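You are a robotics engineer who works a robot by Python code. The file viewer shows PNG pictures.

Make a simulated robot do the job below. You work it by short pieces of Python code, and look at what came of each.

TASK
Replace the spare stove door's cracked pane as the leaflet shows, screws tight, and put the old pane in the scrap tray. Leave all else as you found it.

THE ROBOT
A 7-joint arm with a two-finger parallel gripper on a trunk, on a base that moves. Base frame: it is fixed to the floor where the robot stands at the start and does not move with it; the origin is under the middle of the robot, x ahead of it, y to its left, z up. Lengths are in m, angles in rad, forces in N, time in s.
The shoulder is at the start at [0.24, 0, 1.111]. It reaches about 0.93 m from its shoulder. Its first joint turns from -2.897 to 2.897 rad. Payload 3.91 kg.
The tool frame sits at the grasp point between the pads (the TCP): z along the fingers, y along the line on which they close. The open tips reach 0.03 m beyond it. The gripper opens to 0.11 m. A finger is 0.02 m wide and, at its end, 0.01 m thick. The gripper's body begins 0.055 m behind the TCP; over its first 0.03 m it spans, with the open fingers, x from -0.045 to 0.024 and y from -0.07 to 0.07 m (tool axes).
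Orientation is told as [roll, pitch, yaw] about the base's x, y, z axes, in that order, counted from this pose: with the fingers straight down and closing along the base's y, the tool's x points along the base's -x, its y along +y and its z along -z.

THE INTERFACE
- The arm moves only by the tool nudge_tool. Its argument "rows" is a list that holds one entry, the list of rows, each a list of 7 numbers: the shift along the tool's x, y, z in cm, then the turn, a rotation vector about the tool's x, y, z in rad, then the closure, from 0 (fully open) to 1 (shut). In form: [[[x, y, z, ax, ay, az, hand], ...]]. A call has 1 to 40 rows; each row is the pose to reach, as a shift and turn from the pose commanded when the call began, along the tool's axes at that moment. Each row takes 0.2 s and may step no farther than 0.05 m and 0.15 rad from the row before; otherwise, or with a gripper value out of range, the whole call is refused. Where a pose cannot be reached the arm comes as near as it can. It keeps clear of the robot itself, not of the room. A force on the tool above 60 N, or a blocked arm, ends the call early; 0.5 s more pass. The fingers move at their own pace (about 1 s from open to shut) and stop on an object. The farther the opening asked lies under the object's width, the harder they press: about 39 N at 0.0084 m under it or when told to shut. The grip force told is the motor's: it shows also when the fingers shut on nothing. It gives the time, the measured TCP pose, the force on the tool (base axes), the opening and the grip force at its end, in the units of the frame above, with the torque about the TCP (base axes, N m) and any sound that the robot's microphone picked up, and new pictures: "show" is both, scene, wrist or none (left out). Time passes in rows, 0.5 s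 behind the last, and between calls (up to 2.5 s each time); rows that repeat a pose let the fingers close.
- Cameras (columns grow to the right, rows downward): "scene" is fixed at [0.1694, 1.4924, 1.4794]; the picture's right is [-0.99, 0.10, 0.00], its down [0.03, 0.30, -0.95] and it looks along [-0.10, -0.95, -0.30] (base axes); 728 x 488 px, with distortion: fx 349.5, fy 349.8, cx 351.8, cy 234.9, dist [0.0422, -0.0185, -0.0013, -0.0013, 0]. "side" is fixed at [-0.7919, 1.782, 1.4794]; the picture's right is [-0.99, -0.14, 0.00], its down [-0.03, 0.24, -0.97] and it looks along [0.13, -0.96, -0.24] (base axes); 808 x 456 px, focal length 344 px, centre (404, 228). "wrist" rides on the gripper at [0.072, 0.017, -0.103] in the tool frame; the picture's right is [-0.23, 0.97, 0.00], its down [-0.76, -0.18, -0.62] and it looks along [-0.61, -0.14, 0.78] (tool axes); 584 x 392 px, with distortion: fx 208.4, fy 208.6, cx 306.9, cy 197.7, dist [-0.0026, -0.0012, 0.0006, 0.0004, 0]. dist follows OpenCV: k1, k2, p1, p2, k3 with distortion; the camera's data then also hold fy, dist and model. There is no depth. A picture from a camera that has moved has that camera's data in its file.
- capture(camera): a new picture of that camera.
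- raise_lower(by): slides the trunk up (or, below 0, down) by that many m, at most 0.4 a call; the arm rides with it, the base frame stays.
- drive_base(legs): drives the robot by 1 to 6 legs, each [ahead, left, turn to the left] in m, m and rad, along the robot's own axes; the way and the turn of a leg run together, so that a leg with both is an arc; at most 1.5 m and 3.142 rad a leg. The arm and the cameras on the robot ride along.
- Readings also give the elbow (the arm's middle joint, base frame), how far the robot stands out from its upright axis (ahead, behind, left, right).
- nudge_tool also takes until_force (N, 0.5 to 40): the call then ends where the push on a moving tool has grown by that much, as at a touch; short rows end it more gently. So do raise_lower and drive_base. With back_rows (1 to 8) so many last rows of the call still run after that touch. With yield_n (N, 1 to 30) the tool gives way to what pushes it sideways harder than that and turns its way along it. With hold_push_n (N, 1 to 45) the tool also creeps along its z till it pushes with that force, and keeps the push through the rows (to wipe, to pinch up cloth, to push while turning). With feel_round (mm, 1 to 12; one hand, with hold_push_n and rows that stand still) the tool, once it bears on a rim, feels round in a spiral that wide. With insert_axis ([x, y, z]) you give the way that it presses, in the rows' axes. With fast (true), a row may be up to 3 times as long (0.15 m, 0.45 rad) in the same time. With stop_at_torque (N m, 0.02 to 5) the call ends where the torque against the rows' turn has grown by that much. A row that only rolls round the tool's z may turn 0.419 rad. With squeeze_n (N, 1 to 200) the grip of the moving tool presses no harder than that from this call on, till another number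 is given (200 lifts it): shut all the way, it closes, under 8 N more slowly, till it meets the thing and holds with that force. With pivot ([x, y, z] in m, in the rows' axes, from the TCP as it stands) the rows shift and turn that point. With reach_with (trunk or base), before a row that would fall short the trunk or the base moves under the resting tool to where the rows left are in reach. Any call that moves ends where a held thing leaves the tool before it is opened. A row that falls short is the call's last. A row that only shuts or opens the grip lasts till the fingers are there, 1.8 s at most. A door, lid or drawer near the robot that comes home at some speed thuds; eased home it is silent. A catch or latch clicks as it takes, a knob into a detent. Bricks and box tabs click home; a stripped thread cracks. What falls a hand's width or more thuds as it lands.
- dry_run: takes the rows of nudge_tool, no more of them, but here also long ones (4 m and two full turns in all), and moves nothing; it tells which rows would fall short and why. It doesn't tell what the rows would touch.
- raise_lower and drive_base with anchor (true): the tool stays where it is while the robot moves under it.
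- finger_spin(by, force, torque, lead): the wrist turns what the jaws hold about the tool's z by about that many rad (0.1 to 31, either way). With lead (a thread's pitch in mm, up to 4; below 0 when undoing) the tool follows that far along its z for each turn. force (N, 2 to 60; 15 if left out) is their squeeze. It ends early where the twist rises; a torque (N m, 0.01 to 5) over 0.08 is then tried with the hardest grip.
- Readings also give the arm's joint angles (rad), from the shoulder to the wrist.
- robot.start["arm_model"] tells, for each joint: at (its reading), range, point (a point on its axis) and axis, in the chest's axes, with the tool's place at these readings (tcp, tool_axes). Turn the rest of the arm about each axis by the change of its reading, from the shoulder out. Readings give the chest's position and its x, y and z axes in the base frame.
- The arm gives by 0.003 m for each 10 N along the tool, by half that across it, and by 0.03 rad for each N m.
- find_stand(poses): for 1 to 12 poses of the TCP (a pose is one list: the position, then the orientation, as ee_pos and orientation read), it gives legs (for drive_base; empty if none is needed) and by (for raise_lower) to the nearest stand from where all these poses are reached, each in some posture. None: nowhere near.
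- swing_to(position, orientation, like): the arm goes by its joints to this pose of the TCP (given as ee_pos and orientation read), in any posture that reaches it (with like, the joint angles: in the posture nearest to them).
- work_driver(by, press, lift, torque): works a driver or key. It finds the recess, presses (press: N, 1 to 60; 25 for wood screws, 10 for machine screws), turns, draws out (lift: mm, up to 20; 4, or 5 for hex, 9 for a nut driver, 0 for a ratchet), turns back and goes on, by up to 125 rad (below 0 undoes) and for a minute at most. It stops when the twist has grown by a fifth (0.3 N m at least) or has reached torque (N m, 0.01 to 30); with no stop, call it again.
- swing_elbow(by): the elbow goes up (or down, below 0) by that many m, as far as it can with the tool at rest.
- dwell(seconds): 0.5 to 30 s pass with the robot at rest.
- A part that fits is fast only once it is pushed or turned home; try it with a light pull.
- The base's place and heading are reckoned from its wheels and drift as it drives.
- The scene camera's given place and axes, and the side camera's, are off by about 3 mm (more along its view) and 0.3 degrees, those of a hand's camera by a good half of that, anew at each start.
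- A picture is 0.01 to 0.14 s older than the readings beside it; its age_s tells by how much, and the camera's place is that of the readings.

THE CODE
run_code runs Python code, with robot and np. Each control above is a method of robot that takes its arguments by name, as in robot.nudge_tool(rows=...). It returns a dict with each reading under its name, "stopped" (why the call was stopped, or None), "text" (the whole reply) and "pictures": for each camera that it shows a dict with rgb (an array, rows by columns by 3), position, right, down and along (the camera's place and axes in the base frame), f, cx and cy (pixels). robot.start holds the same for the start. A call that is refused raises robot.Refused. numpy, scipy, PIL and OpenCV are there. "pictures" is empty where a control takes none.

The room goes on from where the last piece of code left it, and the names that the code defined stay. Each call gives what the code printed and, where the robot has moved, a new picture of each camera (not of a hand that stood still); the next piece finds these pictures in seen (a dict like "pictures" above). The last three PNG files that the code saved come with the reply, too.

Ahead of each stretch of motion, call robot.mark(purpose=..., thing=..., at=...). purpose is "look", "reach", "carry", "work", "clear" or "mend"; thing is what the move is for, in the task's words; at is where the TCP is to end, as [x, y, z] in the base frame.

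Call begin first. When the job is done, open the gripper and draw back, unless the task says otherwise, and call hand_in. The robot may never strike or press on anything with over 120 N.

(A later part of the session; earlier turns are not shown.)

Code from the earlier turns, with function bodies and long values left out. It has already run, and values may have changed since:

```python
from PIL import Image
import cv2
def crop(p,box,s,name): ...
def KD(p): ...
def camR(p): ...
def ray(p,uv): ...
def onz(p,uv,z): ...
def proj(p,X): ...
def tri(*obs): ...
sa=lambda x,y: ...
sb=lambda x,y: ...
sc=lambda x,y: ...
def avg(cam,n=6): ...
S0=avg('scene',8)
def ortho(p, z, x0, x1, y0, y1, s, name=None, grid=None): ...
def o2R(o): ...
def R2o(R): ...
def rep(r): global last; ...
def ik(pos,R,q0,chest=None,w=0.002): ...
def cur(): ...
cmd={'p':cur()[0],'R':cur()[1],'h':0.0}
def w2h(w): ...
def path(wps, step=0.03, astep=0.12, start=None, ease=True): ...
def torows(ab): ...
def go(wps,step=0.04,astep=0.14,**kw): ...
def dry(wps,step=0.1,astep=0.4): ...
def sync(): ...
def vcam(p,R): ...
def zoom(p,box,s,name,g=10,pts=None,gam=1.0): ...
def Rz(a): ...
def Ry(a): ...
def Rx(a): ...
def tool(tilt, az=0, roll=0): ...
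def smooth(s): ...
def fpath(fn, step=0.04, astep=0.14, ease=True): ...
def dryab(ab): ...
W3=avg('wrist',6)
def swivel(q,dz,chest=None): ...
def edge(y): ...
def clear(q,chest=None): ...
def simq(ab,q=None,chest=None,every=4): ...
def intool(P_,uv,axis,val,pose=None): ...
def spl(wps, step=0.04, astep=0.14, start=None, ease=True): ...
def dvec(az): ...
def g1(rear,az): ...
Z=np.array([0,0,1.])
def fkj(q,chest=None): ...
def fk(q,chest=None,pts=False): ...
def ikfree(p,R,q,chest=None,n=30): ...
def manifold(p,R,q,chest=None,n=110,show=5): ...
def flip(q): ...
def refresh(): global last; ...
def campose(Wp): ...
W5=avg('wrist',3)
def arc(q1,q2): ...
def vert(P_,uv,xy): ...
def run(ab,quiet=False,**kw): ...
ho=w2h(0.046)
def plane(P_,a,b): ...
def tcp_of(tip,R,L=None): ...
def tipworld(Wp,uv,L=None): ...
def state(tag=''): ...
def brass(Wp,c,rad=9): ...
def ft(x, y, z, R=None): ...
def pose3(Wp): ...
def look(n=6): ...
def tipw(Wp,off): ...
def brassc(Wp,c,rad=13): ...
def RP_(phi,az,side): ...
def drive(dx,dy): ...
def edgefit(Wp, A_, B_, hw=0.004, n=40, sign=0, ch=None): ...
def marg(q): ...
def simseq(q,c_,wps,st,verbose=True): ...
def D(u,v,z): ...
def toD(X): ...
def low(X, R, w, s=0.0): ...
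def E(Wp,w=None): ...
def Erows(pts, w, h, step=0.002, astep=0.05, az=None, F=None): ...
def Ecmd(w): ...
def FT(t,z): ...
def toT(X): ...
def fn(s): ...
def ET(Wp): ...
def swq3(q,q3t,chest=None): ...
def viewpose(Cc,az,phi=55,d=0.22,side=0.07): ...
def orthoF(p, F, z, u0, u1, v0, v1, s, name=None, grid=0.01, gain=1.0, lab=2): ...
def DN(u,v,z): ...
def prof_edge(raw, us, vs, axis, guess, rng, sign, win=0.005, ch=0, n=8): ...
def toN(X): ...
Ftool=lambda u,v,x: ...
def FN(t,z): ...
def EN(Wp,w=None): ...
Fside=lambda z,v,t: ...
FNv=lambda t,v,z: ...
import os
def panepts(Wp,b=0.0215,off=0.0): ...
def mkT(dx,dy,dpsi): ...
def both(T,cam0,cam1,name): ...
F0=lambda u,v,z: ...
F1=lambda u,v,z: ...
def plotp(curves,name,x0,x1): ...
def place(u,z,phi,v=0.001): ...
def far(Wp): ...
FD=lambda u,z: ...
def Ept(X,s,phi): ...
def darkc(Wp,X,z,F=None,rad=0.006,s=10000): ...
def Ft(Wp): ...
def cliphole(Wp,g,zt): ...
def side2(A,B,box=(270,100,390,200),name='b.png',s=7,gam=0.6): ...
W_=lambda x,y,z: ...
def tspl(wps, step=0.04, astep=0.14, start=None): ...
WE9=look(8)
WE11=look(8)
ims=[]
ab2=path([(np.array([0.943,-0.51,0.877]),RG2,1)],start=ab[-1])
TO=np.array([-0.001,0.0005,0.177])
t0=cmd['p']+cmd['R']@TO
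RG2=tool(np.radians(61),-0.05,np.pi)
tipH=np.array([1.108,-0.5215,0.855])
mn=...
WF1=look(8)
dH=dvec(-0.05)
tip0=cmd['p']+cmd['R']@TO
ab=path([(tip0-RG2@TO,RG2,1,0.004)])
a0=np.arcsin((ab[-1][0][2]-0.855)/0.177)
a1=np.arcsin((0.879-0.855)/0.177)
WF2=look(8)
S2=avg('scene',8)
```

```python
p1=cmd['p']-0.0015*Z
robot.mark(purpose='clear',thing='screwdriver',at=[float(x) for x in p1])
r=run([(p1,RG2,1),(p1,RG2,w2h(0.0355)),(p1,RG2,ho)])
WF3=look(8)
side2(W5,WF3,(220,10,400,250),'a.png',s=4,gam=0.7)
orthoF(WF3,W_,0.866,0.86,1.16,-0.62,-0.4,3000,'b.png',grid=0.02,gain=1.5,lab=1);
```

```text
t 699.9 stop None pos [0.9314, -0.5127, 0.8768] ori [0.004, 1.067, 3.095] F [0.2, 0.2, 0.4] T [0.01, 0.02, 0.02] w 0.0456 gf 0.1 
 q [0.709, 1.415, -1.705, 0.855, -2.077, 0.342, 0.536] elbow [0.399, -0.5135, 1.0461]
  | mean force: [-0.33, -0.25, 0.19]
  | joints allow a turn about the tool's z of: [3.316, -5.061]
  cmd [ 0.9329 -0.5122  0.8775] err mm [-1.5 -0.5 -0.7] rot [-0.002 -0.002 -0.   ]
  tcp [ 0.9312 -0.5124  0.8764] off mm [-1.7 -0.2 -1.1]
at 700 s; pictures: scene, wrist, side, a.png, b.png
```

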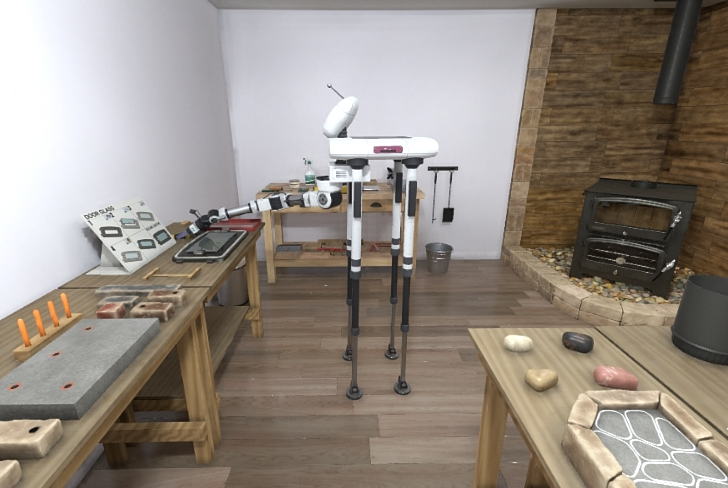

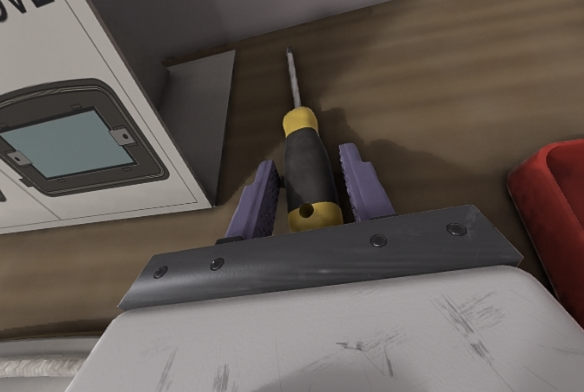

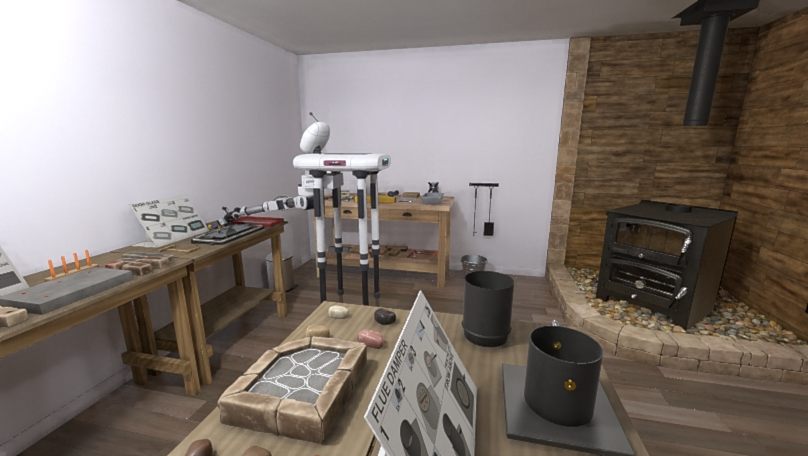

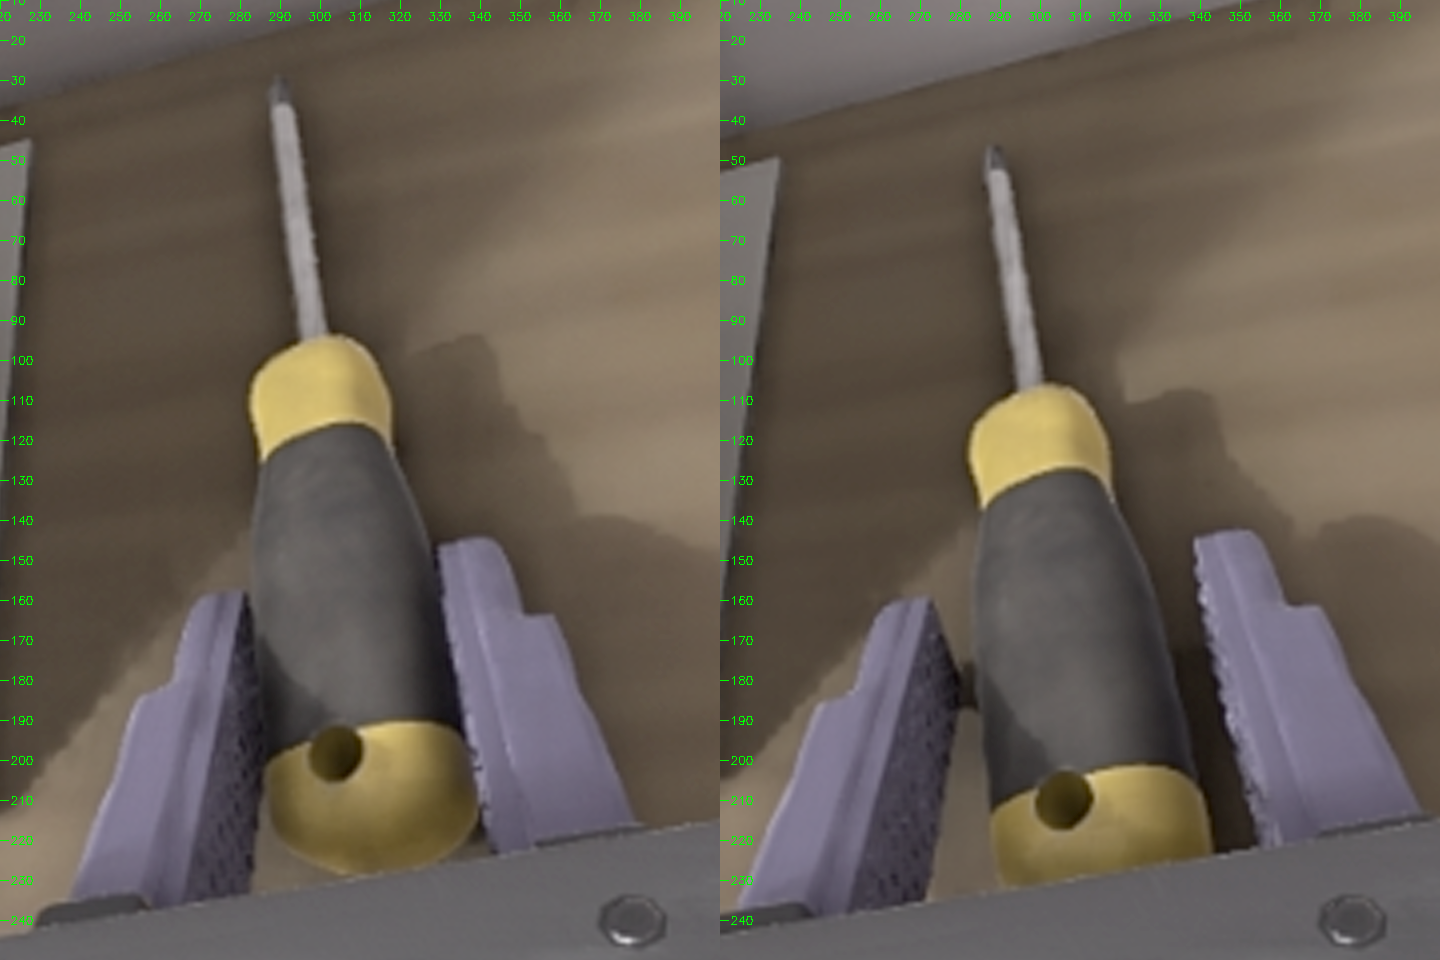

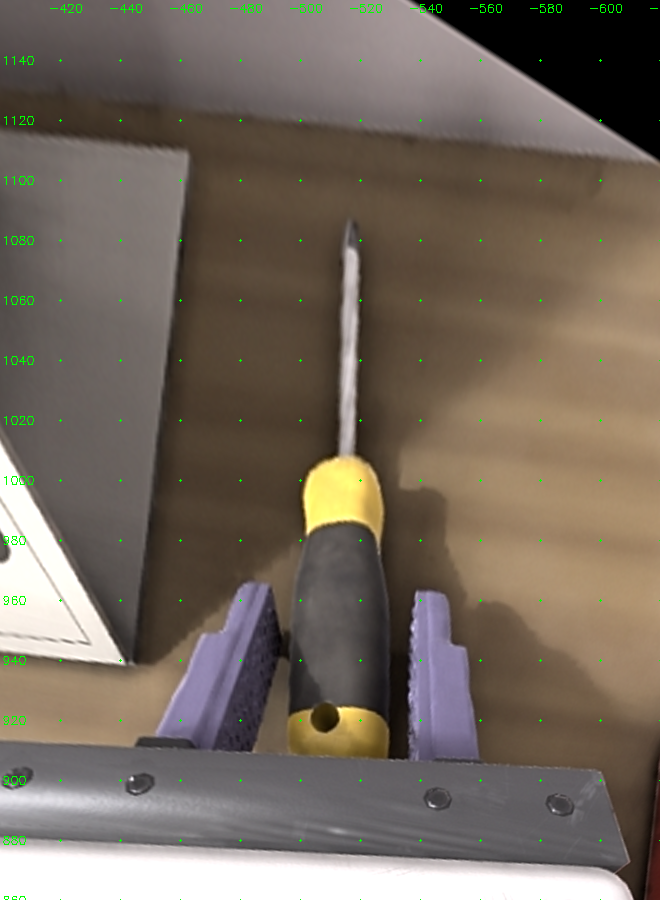

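```python
pe=np.array([0.55,-0.40,1.07]); Re=tool(np.radians(53),-0.08,np.pi)
ab=spl([(cmd['p']+np.array([-0.012,0,0.045]),RG2,ho),(np.array([0.82,-0.495,1.0]),tool(np.radians(58),-0.06,np.pi),0.0),(pe,Re,0.0)],step=0.035)
simq(ab,every=0); dryab(ab)
robot.mark(purpose='clear',thing='screwdriver',at=[float(x) for x in pe])
r=run(ab,squeeze_n=200)
WZ=look(10)
orthoF(WZ,D,0.882,-0.14,0.16,-0.26,0.26,3000,'a.png',grid=None,gain=1.5)
S3_=avg('scene',10)
side2(S0,S3_,(80,195,280,335),'b.png',s=4,gam=0.8)
dif=np.abs(S3_['rgb'].astype(int)-S0['rgb'].astype(int)).max(2); Image.fromarray(cv2.resize(np.clip(dif*5,0,255).astype(np.uint8),None,fx=2,fy=2)).save('c.png')
```

```text
14 [ 1.56  1.78 -1.33  2.48 -2.1   1.1   1.21] 0.0 elbow [ 0.139 -0.651  1.19 ] clr 0.306
min clr 0.064
15 rows: every row is in reach
t 703.5 stop None pos [0.5483, -0.399, 1.0678] ori [0.0, 0.93, 3.066] F [-0.3, 0.3, -0.1] T [-0.01, 0.02, 0.02] w 0.1101 gf 0.1 
 q [1.566, 1.791, -1.346, 2.489, -2.115, 1.082, 1.225] elbow [0.1387, -0.6519, 1.1952]
  | joints allow a turn about the tool's z of: [2.443, -0.524]
  cmd [ 0.55 -0.4   1.07] err mm [-1.7  1.  -2.2] rot [-0.    -0.005  0.004]
  tcp [ 0.5483 -0.399   1.0685] off mm [-1.7  1.  -1.5]
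at 704 s; pictures: scene, wrist, side, a.png, b.png, c.png
```

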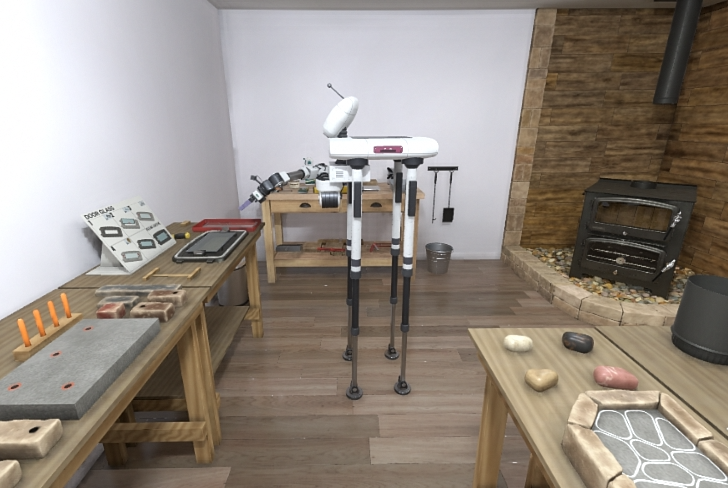

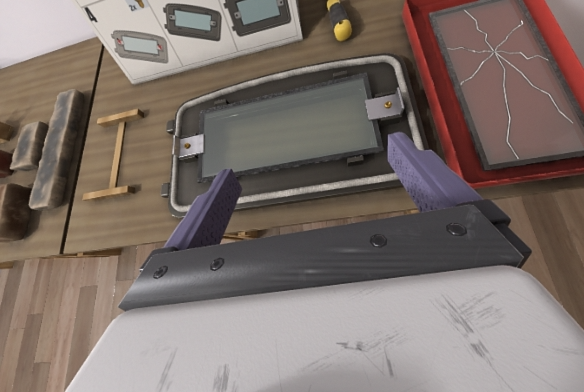

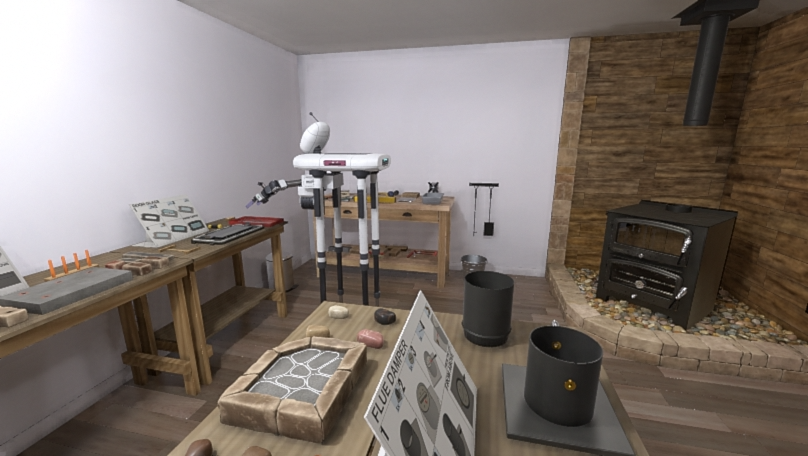

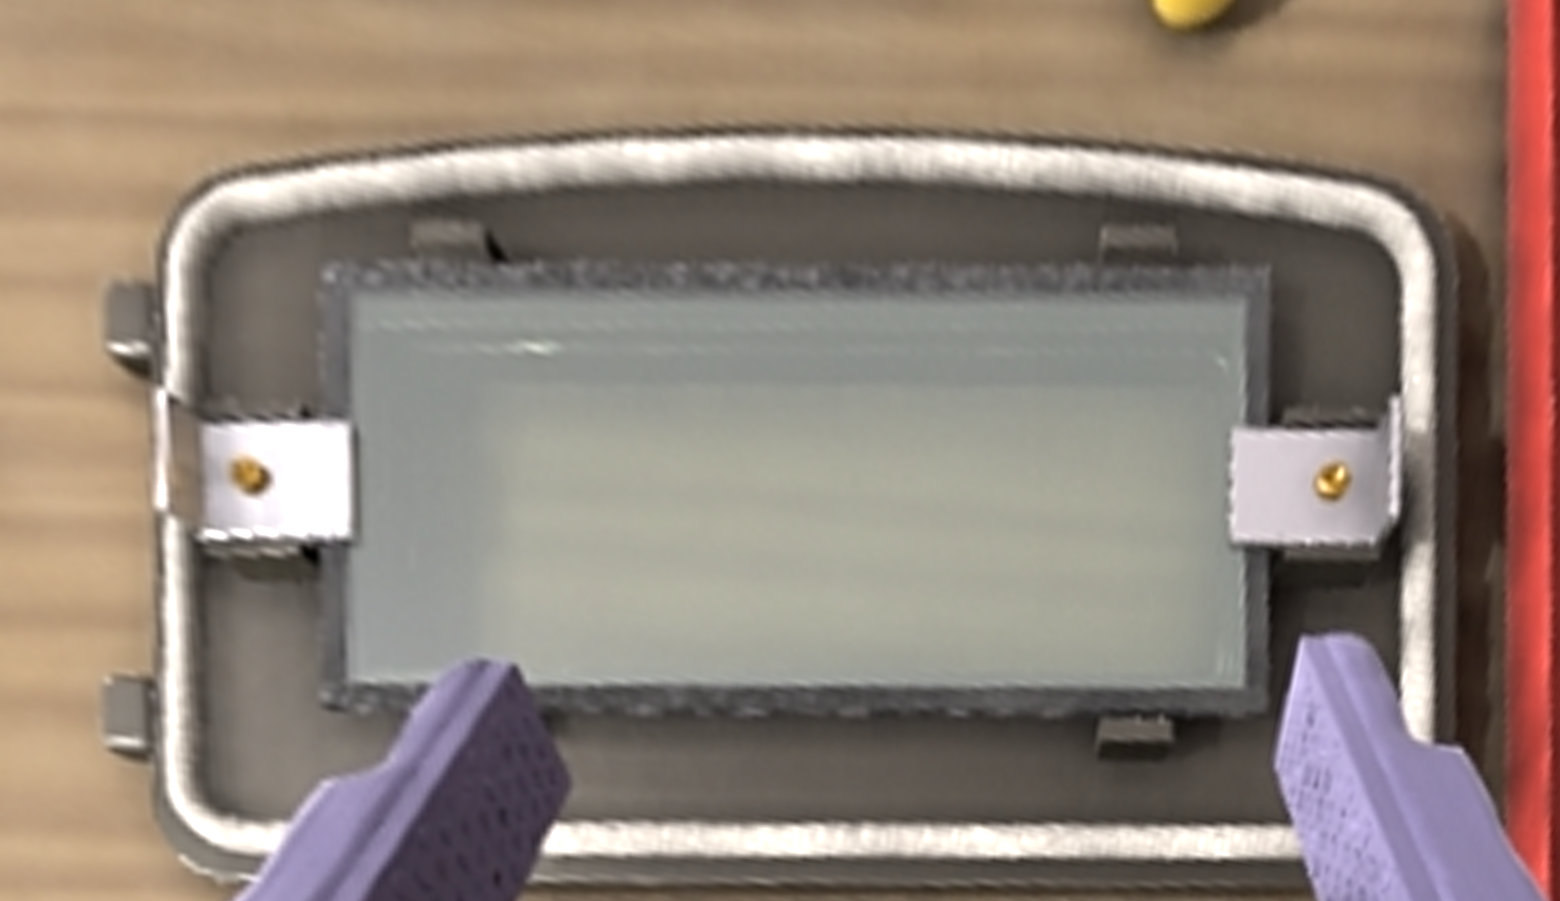

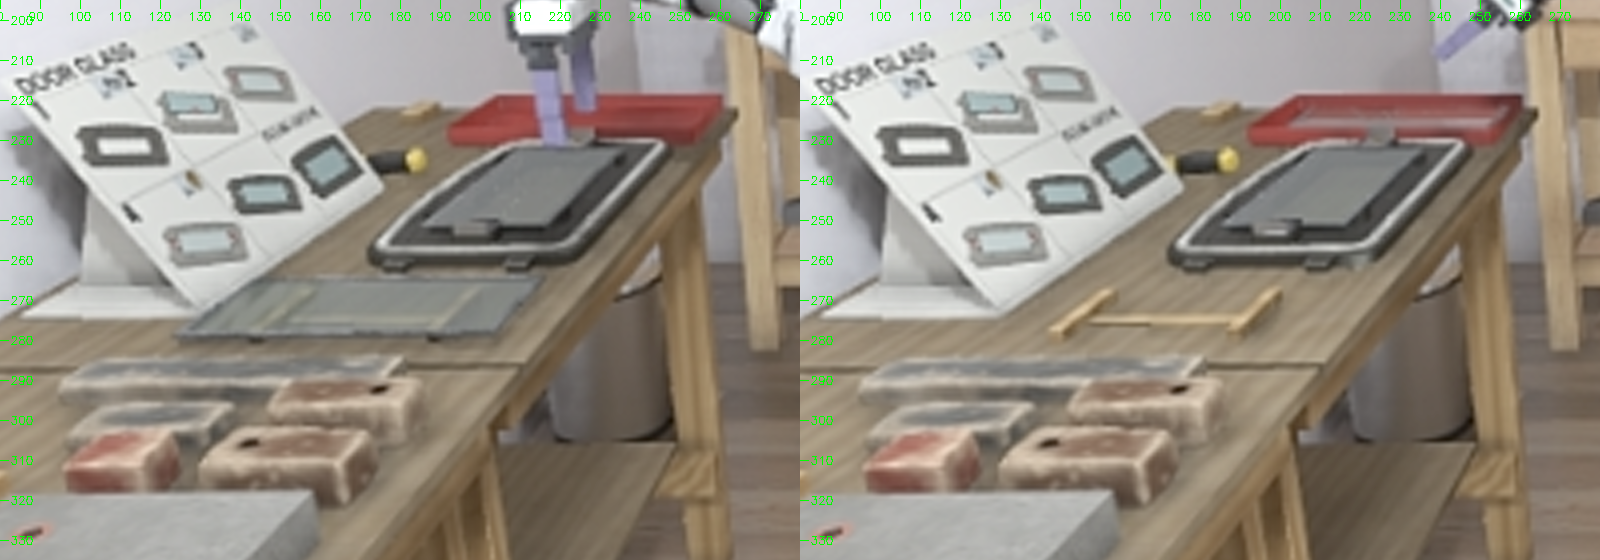

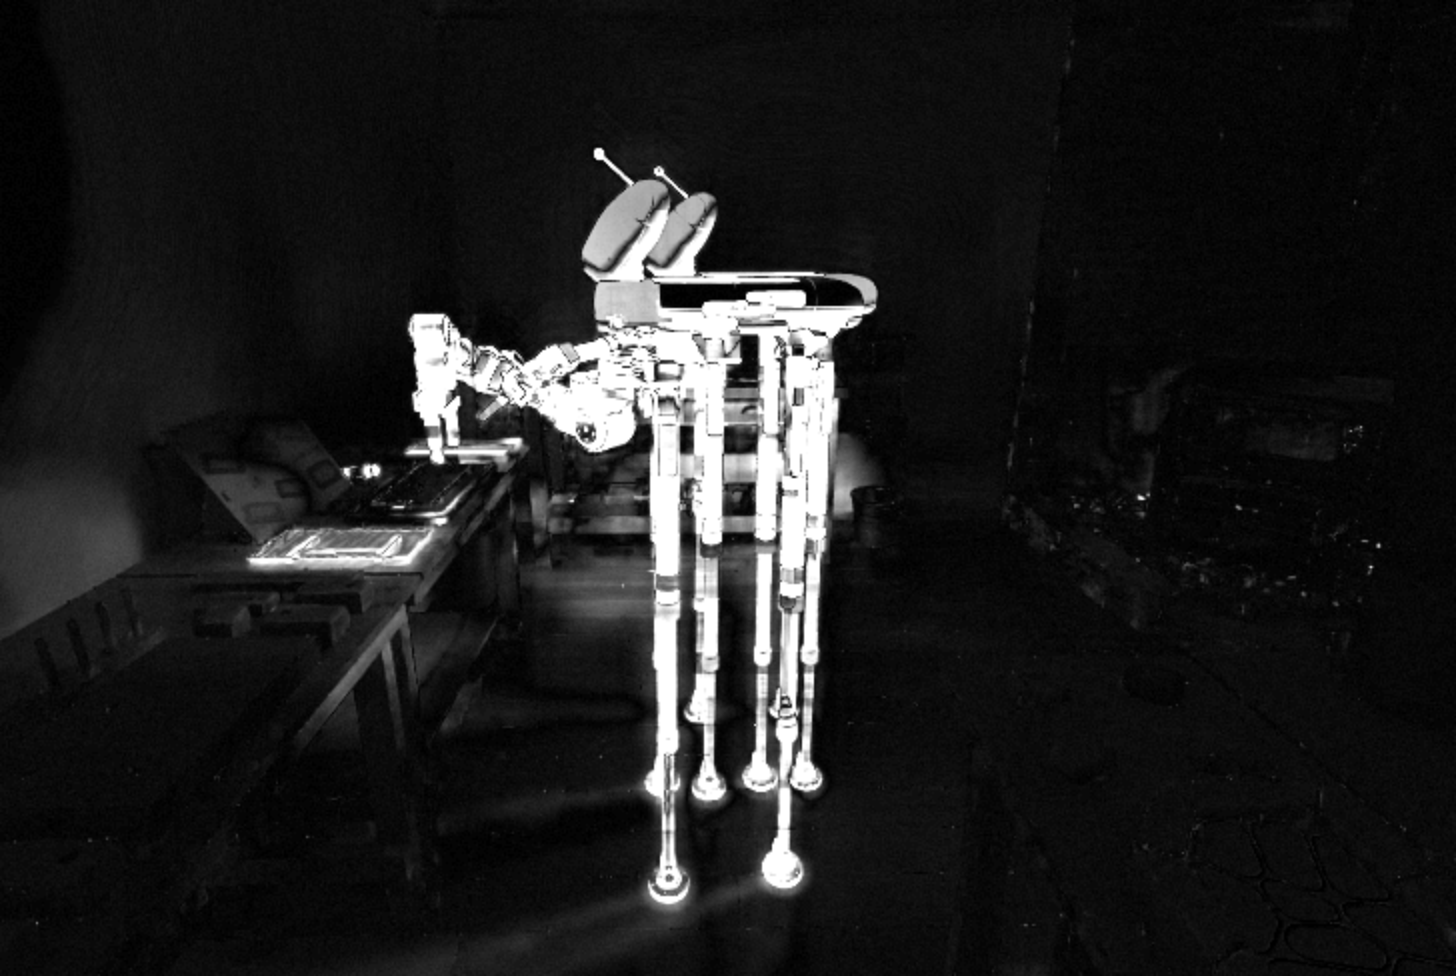

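Request:
hand_in()

```text
Handed in.
```

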